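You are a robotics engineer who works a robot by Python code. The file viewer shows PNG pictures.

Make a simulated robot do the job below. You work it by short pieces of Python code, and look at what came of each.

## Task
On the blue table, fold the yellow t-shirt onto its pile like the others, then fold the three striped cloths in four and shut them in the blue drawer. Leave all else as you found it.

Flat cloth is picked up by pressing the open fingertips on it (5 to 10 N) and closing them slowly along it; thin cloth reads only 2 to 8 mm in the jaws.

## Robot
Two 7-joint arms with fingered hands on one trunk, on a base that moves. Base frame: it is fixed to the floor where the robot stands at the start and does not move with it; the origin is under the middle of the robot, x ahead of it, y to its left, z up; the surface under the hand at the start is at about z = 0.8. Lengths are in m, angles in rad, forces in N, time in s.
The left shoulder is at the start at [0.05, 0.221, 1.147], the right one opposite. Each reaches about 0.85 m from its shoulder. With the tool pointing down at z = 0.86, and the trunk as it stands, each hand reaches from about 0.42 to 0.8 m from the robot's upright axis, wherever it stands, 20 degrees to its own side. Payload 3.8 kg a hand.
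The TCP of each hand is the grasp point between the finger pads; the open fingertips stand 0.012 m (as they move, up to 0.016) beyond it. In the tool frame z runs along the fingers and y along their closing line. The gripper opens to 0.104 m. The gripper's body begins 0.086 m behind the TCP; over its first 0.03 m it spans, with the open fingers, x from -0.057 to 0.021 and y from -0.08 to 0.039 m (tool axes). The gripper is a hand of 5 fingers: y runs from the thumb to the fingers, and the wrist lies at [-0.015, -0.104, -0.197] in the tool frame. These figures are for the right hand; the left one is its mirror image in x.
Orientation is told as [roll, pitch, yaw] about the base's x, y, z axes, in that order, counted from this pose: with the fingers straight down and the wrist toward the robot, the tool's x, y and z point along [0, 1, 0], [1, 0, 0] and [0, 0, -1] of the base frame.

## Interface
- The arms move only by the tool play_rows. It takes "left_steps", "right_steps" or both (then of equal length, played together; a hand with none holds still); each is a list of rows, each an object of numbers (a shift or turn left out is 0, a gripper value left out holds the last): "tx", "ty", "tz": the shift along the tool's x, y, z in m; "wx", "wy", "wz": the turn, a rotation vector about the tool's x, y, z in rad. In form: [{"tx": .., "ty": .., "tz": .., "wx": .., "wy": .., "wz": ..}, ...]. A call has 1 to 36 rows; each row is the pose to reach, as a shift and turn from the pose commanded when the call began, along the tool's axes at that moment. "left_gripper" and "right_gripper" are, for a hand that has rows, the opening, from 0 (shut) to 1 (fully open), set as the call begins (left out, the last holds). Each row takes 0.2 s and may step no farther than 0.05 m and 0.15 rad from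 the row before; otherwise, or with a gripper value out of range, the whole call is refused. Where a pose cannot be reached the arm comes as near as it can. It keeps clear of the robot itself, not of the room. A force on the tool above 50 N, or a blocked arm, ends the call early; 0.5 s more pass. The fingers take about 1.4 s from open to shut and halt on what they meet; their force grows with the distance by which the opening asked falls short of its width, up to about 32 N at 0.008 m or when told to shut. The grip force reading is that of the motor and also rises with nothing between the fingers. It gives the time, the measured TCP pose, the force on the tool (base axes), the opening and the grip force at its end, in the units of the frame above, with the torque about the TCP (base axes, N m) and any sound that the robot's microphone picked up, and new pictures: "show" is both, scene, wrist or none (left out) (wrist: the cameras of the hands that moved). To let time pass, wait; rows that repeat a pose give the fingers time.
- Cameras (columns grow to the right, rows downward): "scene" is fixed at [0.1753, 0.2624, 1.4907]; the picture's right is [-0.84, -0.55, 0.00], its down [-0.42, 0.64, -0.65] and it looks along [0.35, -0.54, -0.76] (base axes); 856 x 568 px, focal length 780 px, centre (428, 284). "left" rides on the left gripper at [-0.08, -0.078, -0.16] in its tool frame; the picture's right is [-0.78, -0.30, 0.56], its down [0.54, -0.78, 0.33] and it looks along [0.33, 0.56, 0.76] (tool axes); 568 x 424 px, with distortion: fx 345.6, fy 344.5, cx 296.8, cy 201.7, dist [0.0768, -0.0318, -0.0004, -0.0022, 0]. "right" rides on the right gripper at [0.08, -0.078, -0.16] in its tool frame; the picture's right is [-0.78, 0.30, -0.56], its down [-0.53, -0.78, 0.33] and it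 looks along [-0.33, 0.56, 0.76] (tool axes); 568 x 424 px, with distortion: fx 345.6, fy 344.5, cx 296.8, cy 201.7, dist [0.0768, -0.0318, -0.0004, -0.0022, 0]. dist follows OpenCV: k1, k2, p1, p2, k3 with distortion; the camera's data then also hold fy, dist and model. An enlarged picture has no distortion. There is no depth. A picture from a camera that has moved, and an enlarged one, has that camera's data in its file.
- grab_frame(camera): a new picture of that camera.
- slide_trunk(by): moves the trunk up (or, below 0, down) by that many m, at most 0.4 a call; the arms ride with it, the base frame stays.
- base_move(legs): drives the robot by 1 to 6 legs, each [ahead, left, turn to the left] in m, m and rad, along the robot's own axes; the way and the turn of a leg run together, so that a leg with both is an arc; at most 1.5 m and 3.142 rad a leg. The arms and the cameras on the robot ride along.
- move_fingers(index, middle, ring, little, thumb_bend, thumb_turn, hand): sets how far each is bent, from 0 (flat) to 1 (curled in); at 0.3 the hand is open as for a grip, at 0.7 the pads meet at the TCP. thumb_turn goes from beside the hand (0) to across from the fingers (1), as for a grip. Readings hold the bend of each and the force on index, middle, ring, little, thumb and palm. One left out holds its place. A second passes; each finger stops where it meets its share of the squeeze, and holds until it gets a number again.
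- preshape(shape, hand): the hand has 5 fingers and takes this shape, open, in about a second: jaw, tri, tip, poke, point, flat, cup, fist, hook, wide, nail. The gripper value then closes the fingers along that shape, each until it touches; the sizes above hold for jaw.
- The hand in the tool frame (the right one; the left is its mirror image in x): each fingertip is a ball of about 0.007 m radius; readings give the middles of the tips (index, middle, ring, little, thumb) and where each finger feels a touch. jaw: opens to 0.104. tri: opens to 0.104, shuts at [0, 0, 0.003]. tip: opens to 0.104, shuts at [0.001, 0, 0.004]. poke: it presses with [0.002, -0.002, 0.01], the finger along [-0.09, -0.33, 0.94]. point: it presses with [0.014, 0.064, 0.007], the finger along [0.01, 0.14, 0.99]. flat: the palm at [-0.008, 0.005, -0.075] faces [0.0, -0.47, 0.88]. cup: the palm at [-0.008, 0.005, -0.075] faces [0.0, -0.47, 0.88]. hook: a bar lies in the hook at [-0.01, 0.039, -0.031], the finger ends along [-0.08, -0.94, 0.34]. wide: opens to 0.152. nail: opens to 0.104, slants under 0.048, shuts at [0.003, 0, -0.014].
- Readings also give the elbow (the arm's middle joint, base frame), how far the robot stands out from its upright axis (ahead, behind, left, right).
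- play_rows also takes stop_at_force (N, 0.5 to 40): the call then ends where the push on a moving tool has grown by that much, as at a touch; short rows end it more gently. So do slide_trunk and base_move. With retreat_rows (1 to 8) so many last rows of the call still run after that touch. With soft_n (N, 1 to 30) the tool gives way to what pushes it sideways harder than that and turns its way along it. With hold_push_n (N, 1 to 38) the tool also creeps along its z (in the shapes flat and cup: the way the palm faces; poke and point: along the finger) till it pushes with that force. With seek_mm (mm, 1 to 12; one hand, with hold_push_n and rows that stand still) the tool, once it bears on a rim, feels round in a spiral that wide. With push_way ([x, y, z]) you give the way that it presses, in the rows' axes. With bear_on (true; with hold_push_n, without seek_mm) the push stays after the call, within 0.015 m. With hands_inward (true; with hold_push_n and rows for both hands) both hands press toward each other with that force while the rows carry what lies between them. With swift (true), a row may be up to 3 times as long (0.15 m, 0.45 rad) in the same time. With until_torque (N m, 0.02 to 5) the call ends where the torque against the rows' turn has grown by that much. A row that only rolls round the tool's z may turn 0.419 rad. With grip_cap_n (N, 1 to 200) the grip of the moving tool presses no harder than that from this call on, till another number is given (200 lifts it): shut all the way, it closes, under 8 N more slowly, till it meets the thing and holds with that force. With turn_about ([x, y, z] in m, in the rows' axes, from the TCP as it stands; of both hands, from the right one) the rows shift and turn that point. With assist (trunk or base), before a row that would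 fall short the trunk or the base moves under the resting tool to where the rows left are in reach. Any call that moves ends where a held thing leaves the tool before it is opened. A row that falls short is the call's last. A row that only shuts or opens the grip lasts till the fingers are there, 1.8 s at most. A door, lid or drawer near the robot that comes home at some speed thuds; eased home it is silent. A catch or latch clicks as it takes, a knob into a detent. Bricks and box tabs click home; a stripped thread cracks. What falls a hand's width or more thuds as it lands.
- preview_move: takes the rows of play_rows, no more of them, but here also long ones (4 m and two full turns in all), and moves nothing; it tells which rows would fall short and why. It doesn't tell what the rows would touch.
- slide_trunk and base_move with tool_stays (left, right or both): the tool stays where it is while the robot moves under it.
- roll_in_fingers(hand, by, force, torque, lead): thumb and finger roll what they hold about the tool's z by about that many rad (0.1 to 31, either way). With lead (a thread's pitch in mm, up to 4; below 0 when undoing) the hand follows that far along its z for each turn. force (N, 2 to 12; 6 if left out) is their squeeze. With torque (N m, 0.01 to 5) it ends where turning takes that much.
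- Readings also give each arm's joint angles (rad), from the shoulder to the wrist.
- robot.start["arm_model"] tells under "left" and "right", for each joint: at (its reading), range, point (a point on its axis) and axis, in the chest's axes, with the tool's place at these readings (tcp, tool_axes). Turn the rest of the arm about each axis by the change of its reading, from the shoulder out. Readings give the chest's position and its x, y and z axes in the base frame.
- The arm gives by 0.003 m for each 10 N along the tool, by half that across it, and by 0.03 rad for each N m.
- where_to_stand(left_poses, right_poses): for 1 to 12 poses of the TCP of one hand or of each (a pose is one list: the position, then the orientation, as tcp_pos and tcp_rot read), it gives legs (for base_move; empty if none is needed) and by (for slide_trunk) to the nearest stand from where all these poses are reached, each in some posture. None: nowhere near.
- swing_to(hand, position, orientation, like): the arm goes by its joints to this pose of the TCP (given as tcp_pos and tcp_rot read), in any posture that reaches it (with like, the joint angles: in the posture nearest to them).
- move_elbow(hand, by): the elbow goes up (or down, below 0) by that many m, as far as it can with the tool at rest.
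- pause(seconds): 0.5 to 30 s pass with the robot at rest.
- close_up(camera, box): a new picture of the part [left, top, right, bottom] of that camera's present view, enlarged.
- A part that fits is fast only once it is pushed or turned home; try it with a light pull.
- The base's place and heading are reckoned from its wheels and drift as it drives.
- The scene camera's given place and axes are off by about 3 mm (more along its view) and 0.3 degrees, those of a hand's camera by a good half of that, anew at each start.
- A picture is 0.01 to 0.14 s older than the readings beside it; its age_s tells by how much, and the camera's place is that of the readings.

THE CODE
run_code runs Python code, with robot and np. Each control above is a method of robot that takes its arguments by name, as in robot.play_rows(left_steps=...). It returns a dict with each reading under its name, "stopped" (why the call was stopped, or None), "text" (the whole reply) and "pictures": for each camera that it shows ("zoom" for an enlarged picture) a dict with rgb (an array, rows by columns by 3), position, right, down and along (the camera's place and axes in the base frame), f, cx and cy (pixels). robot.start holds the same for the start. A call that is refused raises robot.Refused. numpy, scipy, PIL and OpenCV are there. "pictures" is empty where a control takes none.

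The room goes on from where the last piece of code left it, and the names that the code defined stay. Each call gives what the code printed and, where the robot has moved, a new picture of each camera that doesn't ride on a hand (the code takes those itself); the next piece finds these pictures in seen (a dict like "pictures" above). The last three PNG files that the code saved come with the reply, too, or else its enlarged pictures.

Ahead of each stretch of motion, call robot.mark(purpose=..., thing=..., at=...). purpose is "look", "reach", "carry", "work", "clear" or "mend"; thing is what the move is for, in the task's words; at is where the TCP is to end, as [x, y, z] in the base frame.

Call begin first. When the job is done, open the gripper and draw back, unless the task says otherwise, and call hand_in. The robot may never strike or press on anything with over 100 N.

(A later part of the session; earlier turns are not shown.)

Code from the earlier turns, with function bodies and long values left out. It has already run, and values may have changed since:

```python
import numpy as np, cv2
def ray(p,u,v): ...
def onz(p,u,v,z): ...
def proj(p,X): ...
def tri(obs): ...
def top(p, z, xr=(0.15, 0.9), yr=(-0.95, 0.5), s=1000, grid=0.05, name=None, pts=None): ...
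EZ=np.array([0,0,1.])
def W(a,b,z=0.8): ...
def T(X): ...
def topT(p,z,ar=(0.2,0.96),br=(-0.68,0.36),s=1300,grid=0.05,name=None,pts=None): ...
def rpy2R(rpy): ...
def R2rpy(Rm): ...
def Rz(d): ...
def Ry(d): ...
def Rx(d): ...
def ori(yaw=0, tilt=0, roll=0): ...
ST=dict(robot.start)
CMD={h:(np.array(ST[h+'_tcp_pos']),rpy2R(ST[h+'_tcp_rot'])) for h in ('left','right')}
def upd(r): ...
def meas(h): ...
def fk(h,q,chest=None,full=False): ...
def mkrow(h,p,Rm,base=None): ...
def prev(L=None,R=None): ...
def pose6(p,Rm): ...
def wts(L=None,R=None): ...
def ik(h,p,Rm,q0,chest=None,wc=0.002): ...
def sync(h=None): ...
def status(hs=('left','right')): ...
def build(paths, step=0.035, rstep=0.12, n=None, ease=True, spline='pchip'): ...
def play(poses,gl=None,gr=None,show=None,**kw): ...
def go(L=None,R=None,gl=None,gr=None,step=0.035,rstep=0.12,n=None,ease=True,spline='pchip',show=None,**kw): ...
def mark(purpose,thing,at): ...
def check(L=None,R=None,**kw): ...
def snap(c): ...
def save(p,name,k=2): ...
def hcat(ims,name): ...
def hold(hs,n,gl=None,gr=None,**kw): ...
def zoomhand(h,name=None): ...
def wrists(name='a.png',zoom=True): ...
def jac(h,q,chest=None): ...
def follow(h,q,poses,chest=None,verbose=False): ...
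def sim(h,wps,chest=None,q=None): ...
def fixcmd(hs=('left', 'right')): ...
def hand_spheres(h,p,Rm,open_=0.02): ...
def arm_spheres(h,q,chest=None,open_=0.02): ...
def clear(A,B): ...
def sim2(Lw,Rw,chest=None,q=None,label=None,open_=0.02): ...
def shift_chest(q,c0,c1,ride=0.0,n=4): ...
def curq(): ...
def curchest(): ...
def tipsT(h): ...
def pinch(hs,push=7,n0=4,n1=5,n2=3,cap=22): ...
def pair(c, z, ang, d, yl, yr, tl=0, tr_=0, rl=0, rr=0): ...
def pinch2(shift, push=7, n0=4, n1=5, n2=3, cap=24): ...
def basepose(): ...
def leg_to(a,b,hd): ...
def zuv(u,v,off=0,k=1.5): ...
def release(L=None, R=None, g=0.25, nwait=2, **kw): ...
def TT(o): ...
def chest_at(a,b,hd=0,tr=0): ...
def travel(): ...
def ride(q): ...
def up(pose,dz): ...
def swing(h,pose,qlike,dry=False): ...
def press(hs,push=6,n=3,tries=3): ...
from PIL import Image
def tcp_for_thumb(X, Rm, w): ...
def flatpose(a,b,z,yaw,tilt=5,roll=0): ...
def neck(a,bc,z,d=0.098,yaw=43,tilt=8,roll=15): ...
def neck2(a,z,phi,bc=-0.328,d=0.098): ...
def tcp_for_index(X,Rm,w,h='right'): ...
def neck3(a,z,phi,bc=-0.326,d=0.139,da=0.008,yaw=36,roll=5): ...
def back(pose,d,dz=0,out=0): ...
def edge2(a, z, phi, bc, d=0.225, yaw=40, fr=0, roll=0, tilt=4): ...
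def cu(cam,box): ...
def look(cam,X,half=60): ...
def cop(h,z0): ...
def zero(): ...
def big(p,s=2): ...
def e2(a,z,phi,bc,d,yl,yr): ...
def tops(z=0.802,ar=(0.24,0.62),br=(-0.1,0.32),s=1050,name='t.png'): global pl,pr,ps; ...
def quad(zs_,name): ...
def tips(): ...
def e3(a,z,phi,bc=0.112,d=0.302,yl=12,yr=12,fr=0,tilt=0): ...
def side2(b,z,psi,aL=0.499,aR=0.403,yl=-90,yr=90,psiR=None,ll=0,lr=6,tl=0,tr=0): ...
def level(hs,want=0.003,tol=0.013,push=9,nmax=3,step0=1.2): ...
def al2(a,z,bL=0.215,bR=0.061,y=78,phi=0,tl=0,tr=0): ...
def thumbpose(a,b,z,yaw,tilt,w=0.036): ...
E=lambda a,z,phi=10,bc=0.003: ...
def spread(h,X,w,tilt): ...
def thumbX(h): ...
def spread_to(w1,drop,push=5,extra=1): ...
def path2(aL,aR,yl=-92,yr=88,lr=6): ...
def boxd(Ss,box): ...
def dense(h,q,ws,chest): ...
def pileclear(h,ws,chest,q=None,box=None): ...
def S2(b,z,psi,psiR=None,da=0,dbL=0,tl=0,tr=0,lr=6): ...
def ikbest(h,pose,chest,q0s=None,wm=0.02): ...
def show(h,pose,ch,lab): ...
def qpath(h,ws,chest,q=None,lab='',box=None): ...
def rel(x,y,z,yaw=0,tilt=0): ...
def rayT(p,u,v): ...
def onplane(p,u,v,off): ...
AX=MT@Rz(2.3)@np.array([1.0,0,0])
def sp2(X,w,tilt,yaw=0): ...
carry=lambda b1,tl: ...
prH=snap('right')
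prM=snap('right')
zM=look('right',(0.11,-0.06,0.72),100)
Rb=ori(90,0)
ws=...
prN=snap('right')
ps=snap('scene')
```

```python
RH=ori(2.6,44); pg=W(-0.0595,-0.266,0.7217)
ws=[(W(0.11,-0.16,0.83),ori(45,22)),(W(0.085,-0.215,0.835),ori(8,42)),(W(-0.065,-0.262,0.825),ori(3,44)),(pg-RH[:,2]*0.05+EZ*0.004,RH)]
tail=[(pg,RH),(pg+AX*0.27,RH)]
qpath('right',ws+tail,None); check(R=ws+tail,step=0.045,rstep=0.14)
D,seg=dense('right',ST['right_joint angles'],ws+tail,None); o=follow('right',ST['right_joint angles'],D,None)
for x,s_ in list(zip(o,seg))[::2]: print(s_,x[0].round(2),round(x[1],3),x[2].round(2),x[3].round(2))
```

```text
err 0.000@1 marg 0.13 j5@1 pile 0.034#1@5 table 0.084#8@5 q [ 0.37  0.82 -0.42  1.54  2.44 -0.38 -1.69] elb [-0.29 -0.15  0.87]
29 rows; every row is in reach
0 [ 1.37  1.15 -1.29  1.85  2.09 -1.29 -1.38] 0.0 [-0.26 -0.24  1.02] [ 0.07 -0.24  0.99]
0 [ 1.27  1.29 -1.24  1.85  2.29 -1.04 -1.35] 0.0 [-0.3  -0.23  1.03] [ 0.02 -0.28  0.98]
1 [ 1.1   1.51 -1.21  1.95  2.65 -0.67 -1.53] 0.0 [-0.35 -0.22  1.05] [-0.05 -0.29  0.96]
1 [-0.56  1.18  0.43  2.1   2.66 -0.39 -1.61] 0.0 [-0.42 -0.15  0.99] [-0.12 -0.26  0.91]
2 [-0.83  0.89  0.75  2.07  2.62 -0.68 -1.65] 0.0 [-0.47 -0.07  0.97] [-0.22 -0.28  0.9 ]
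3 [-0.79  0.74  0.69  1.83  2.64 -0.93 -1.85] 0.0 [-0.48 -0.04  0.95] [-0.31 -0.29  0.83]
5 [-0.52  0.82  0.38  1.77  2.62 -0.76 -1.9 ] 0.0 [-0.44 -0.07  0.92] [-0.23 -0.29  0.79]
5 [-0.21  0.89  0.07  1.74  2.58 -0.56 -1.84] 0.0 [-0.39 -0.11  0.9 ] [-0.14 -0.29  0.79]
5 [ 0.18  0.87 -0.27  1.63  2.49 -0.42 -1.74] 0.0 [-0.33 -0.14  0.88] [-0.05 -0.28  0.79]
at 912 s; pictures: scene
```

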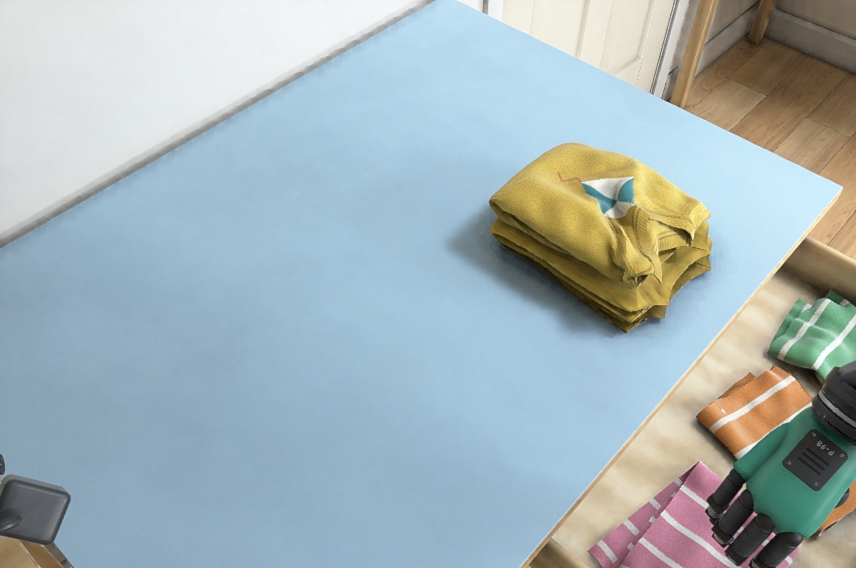

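```python
ch=chest_at(-0.155,0.268,-34.85,-0.005)
ws=[(W(0.125,-0.15,0.835),ori(45,22)),(W(0.11,-0.205,0.83),ori(8,42)),(W(-0.065,-0.262,0.822),ori(3,44)),(pg-RH[:,2]*0.05+EZ*0.004,RH)]
D,seg=dense('right',ST['right_joint angles'],ws+tail,ch); o=follow('right',ST['right_joint angles'],D,ch)
for x,s_ in list(zip(o,seg))[::2]: print(s_,x[0].round(2),round(x[1],3),x[2].round(2),x[3].round(2))
```

```text
0 [ 1.34  1.11 -1.32  1.82  2.07 -1.26 -1.4 ] 0.0 [-0.26 -0.23  1.09] [ 0.07 -0.23  1.07]
0 [ 1.18  1.18 -1.29  1.73  2.26 -0.99 -1.41] 0.0 [-0.29 -0.22  1.08] [ 0.03 -0.27  1.01]
1 [ 0.93  1.3  -1.21  1.78  2.61 -0.63 -1.61] 0.0 [-0.33 -0.21  1.08] [-0.03 -0.28  0.96]
1 [-0.13  1.08 -0.13  1.89  2.59 -0.39 -1.7 ] 0.0 [-0.39 -0.15  1.  ] [-0.1  -0.25  0.91]
2 [-0.58  1.    0.31  1.9   2.69 -0.58 -1.84] 0.0 [-0.45 -0.1   1.01] [-0.19 -0.27  0.9 ]
2 [-0.79  0.87  0.56  1.82  2.72 -0.81 -1.9 ] 0.0 [-0.48 -0.06  1.02] [-0.28 -0.29  0.89]
4 [-0.48  0.81  0.22  1.5   2.71 -0.9  -2.09] 0.0 [-0.44 -0.07  0.96] [-0.27 -0.29  0.79]
5 [-0.22  0.81 -0.    1.5   2.64 -0.73 -2.03] 0.0 [-0.4  -0.09  0.94] [-0.18 -0.29  0.79]
5 [ 0.08  0.75 -0.24  1.41  2.55 -0.6  -1.95] 0.0 [-0.34 -0.11  0.92] [-0.09 -0.28  0.79]
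5 [ 0.38  0.62 -0.43  1.22  2.46 -0.53 -1.89] 0.0 [-0.26 -0.12  0.91] [-0.   -0.28  0.79]
at 912 s; pictures: none, as the robot has not moved
```

```python
mark('reach','blue drawer handle',pg)
upd(robot.slide_trunk(by=0.06)); sync()
check(R=ws+tail,step=0.045,rstep=0.14)
go(R=ws[:2],gr=0.26,step=0.035,rstep=0.12)
prO=snap('right'); ps=snap('scene')
status(['right'])
hcat([topT(p,0.712,(-0.03,0.26),(-0.56,0.04),1200) for p in (prO,ps)],'t.png')
Image.fromarray(prO['rgb']).save('a.png')
```

```text
30 rows; every row is in reach
right T [ 0.1106 -0.2063  0.8313] cmd [ 0.11  -0.205  0.83 ] yaw/tilt/roll [ 7.9 42.2 -0.1] F [ 1.  -0.3 -0.5] w 0.0281 gf 0.1 ff [0.0, 0.1, 0.0, 0.1, 0.1, 0.0] q [-0.143, 0.937, -0.037, 1.881, 2.274, -0.469, -1.477]
t 916.3 stopped None base [-0.1549  0.2677] -34.85 chest [-0.1483  0.2631  1.1483] bow 8.4 [-0.22, 0.236]
at 916 s; pictures: scene, t.png, a.png
```

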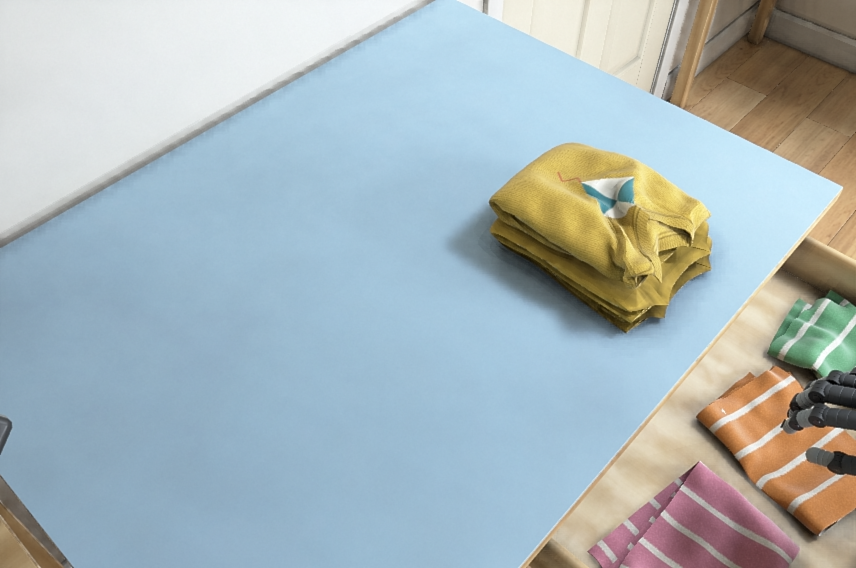

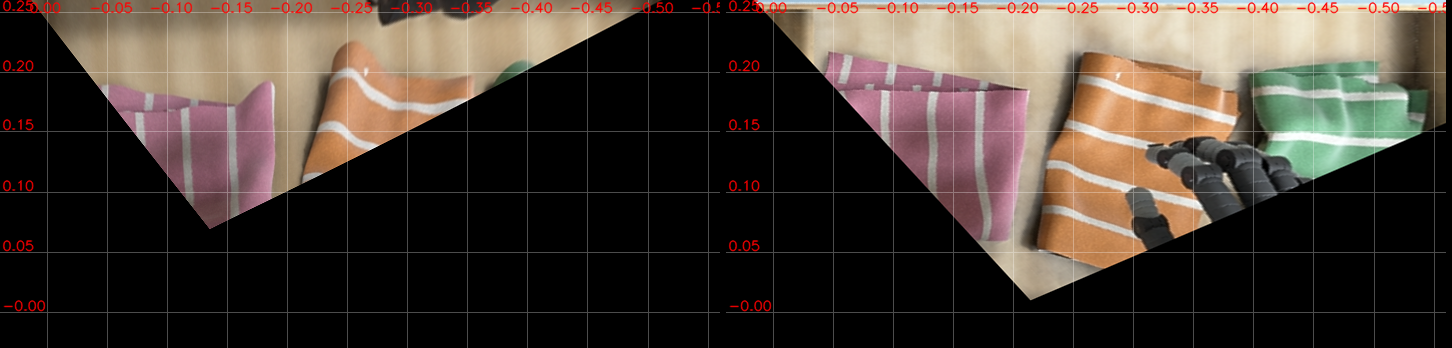

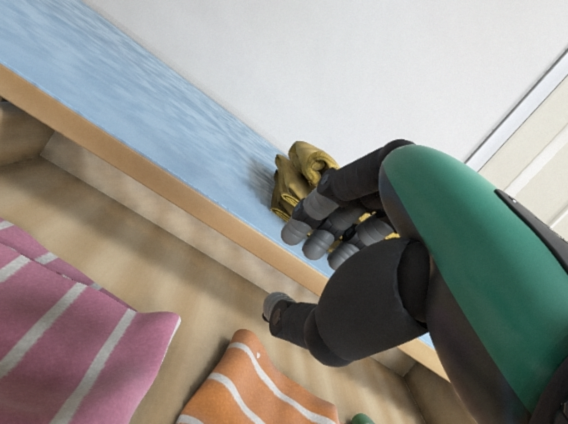

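```python
go(R=ws[2:],step=0.035)
status(['right'])
prP=snap('right'); Image.fromarray(prP['rgb']).resize((1136,848),Image.LANCZOS).save('a.png')
for X in ((-0.0645,-0.215,0.729),(-0.0625,-0.26,0.729),(-0.036,-0.198,0.729)): print(proj(prP,W(*X))*2)
```

```text
right T [-0.0934 -0.2679  0.7628] cmd [-0.0942 -0.2676  0.7617] yaw/tilt/roll [ 3.4 44.5 -0.5] F [ 0.3 -0.1 -0.6] w 0.0281 gf 0.1 ff [0.0, 0.0, 0.0, 0.0, 0.0, 0.0] q [-0.555, 0.658, 0.497, 1.6, 2.459, -1.028, -1.876]
t 918.5 stopped None base [-0.1549  0.2677] -34.85 chest [-0.1483  0.2633  1.1484] bow 8.4 [-0.22, 0.236]
[362.3737 487.4253]
[486.7514 557.0477]
[332.0969 425.9421]
at 918 s; pictures: scene, a.png
```

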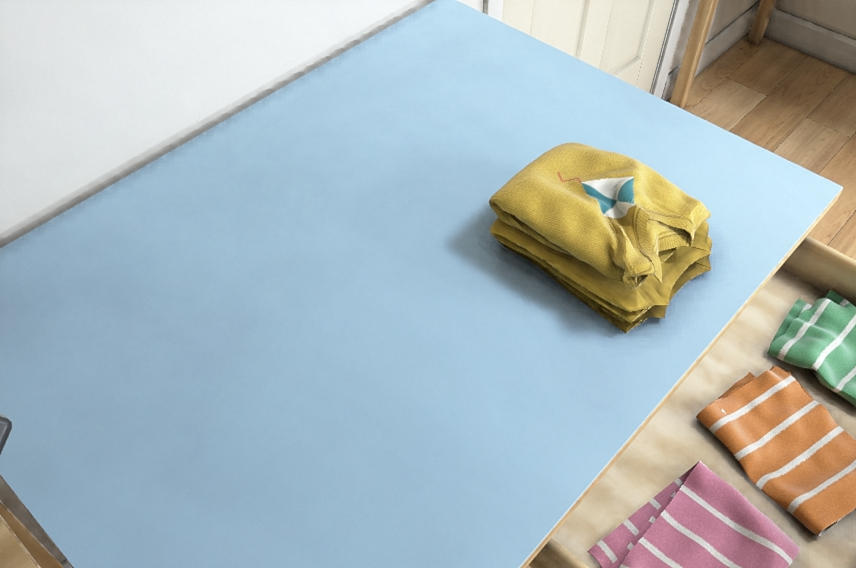

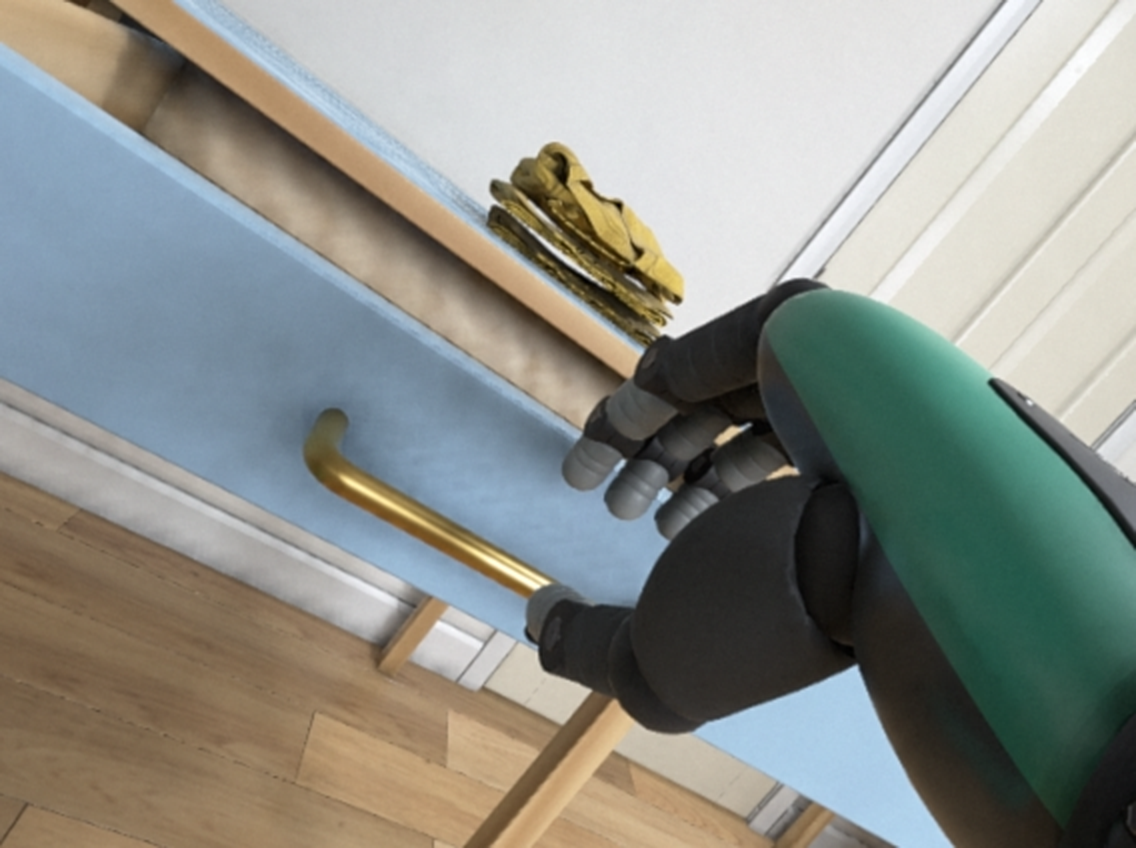

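```python
go(R=[(pg,RH)],step=0.018)
hold(['right'],2,gr=0,grip_cap_n=18)
status(['right']); print(ST['right_touch'])
p0,Rm=CMD['right']
mark('work','blue drawer',p0+AX*0.27)
r=go(R=[(p0+AX*0.25,Rm)],step=0.017,soft_n=6)
status(['right'])
if not r['stopped']:
    p1,Rm=CMD['right']
    r=go(R=[(p1+AX*0.035,Rm)],n=7,ease=False,stop_at_force=8)
    status(['right']); print([l for l in r['text'].split('\n') if 'sound' in l or 'heard' in l])
quad([snap('right'),look('scene',(0.23,-0.28,0.74),140)],'a.png')
```

```text
right T [-0.0577 -0.2667  0.7223] cmd [-0.0595 -0.266   0.7217] yaw/tilt/roll [ 3.  44.4 -0.5] F [ 3.4  0.3 -0.4] w 0.0 gf 18.0 ff [8.4, 3.0, 0.7, 2.5, 12.8, 0.0] q [-0.403, 0.641, 0.344, 1.491, 2.431, -0.986, -1.939]
t 921.7 stopped None base [-0.1549  0.2677] -34.85 chest [-0.1473  0.2629  1.1471] bow 8.5 [-0.22, 0.236]
[[0.0045, 0.0045, -0.0037], [-0.0095, 0.0017, -0.0021], [-0.0268, 0.0055, -0.0054], [-0.0422, 0.0059, -0.0091], [-0.0008, -0.0027, -0.0039]]
right T [ 0.1914 -0.256   0.7202] cmd [ 0.1914 -0.256   0.7202] yaw/tilt/roll [ 2.8 44.4 -0.3] F [-3.   2.7 -4.1] w 0.0 gf 18.0 ff [0.5, 0.1, 0.0, 1.0, 21.5, 0.0] q [0.269, 0.476, -0.138, 1.257, 2.107, -0.67, -1.74]
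t 925.5 stopped None base [-0.1549  0.2677] -34.85 chest [-0.1473  0.2624  1.1473] bow 8.5 [-0.22, 0.236]
  >> heard : thud
right T [ 0.2228 -0.2556  0.7199] cmd [ 0.2264 -0.2546  0.7202] yaw/tilt/roll [ 2.6 44.4 -0.2] F [-9.5  1.5 -5.2] w 0.0 gf 18.0 ff [0.1, 0.0, 0.0, 0.0, 23.3, 0.1] q [0.365, 0.424, -0.178, 1.169, 2.07, -0.654, -1.74]
t 927.4 stopped None base [-0.1551  0.2677] -34.85 chest [-0.1481  0.2621  1.1471] bow 8.5 [-0.22, 0.236]
['heard: thud']
at 927 s; pictures: scene, a.png
```

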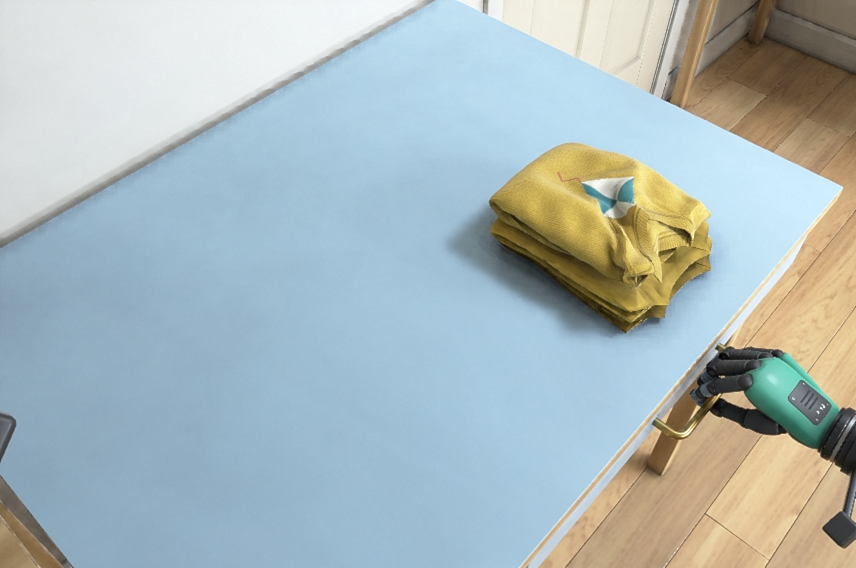

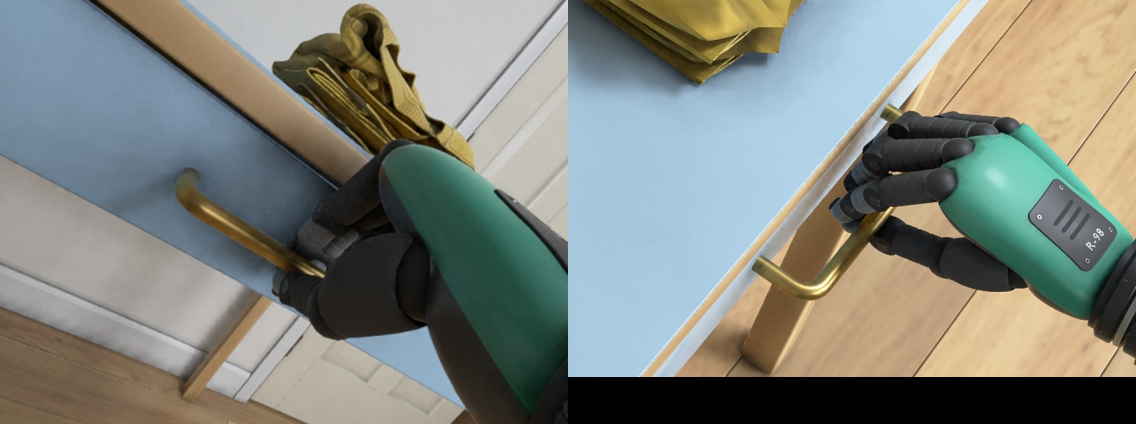

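```python
Rm=CMD['right'][1]
pq=W(0.2125,-0.2555,0.7217)
mark('clear','blue drawer',W(0.09,-0.25,0.83))
release(R=[(pq,Rm),(pq-Rm[:,2]*0.04,Rm)],g=0.25,nwait=3,step=0.02)
go(L=[CMD['left']],R=[(W(0.09,-0.25,0.83),ori(3,40))],gl=1,gr=1,step=0.03)
status()
ps=snap('scene'); pr=snap('right')
s00=robot.start['pictures']['scene']['rgb']
crop=lambda im: cv2.resize(im[130:480,470:856],None,fx=1.5,fy=1.5,interpolation=cv2.INTER_CUBIC)
Image.fromarray(np.hstack([crop(s00),crop(ps['rgb'])])).save('t.png')
quad([pr,snap('left'),look('scene',(0.41,-0.32,0.86),140),look('right',(0.35,-0.28,0.85),90)],'a.png')
```

```text
left T [0.4474 0.3621 1.0796] cmd [0.4469 0.3622 1.0787] yaw/tilt/roll [-26.5   5.1  -0. ] F [-0.4 -0.6  0.8] w 0.1015 gf 0.0 ff [0.1, 0.0, 0.1, 0.0, 0.0, 0.0] q [0.435, 1.031, 0.436, 2.115, 1.025, -1.787, 0.354]
right T [ 0.0905 -0.2505  0.8344] cmd [ 0.09 -0.25  0.83] yaw/tilt/roll [ 2.8 39.9  0.1] F [ 0.1  0.1 -0.1] w 0.1011 gf 0.1 ff [0.1, 0.0, 0.1, 0.0, 0.0, 0.1] q [-0.185, 0.906, 0.098, 1.847, 2.136, -0.513, -1.328]
t 930.9 stopped None base [-0.1549  0.2677] -34.85 chest [-0.1477  0.2632  1.1482] bow 8.4 [-0.22, 0.236]
at 931 s; pictures: scene, t.png, a.png
```

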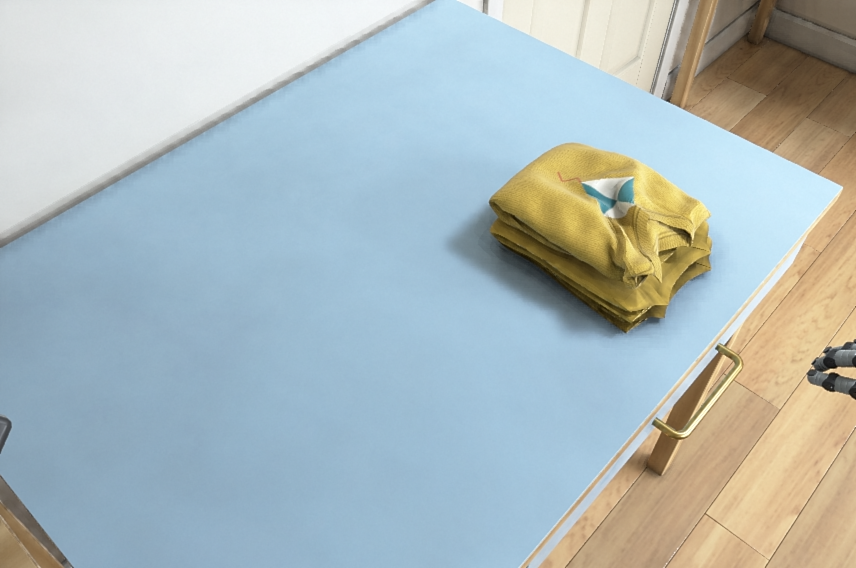

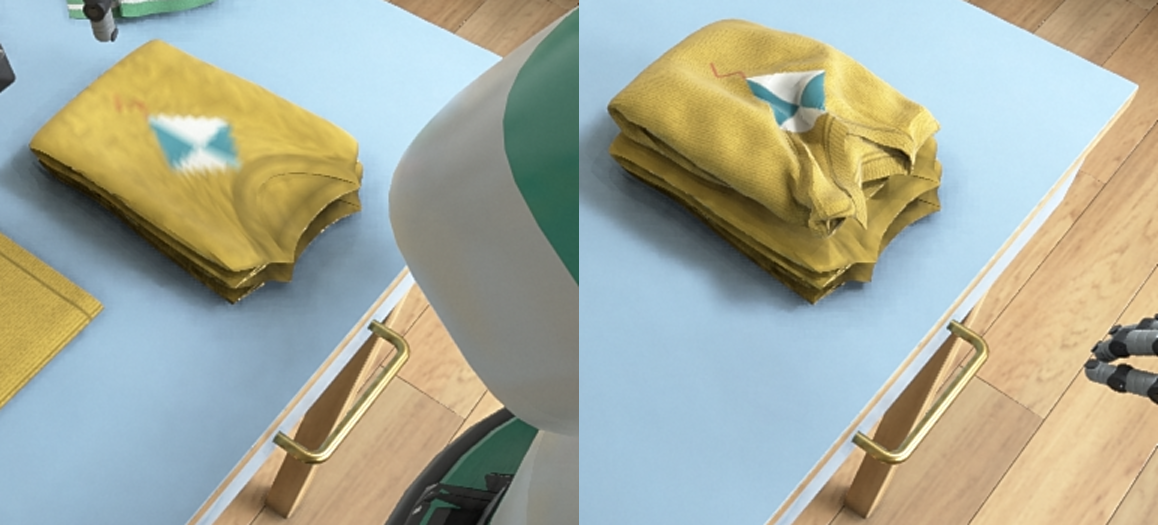

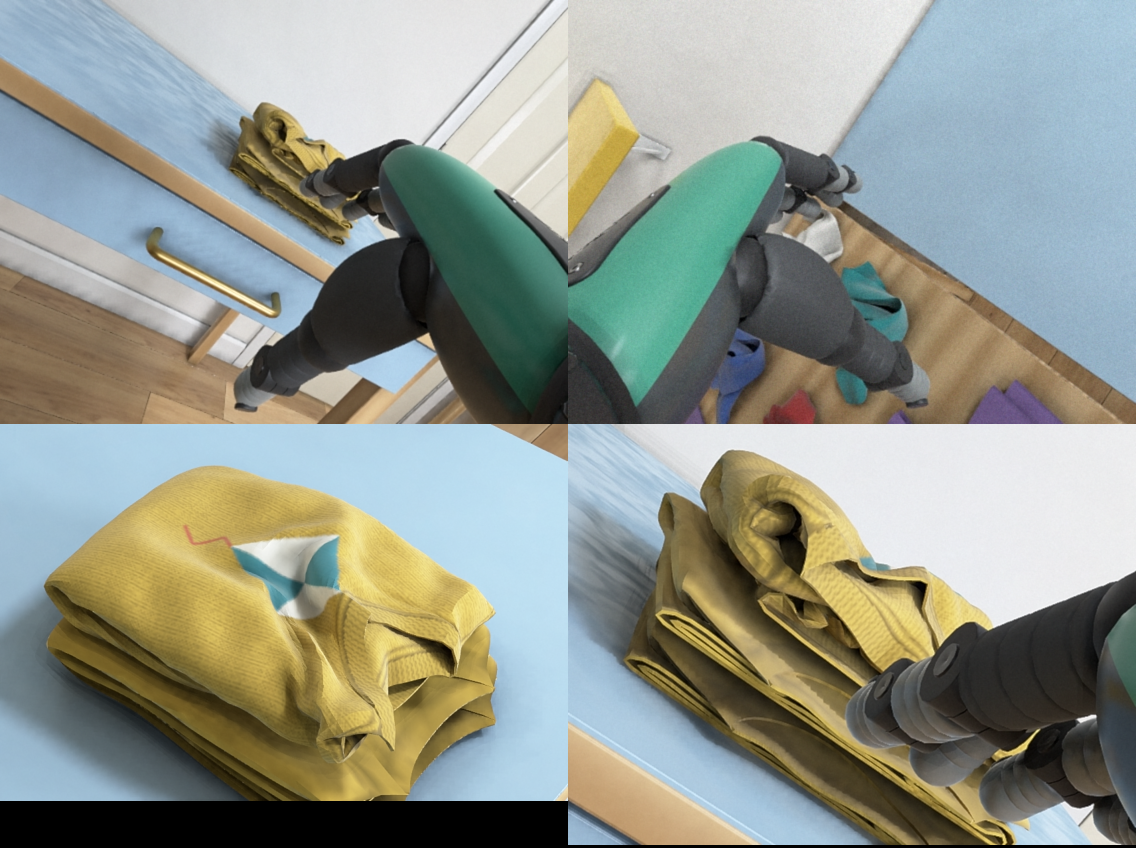

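Request:
hand_in()

```text
Handed in.
```

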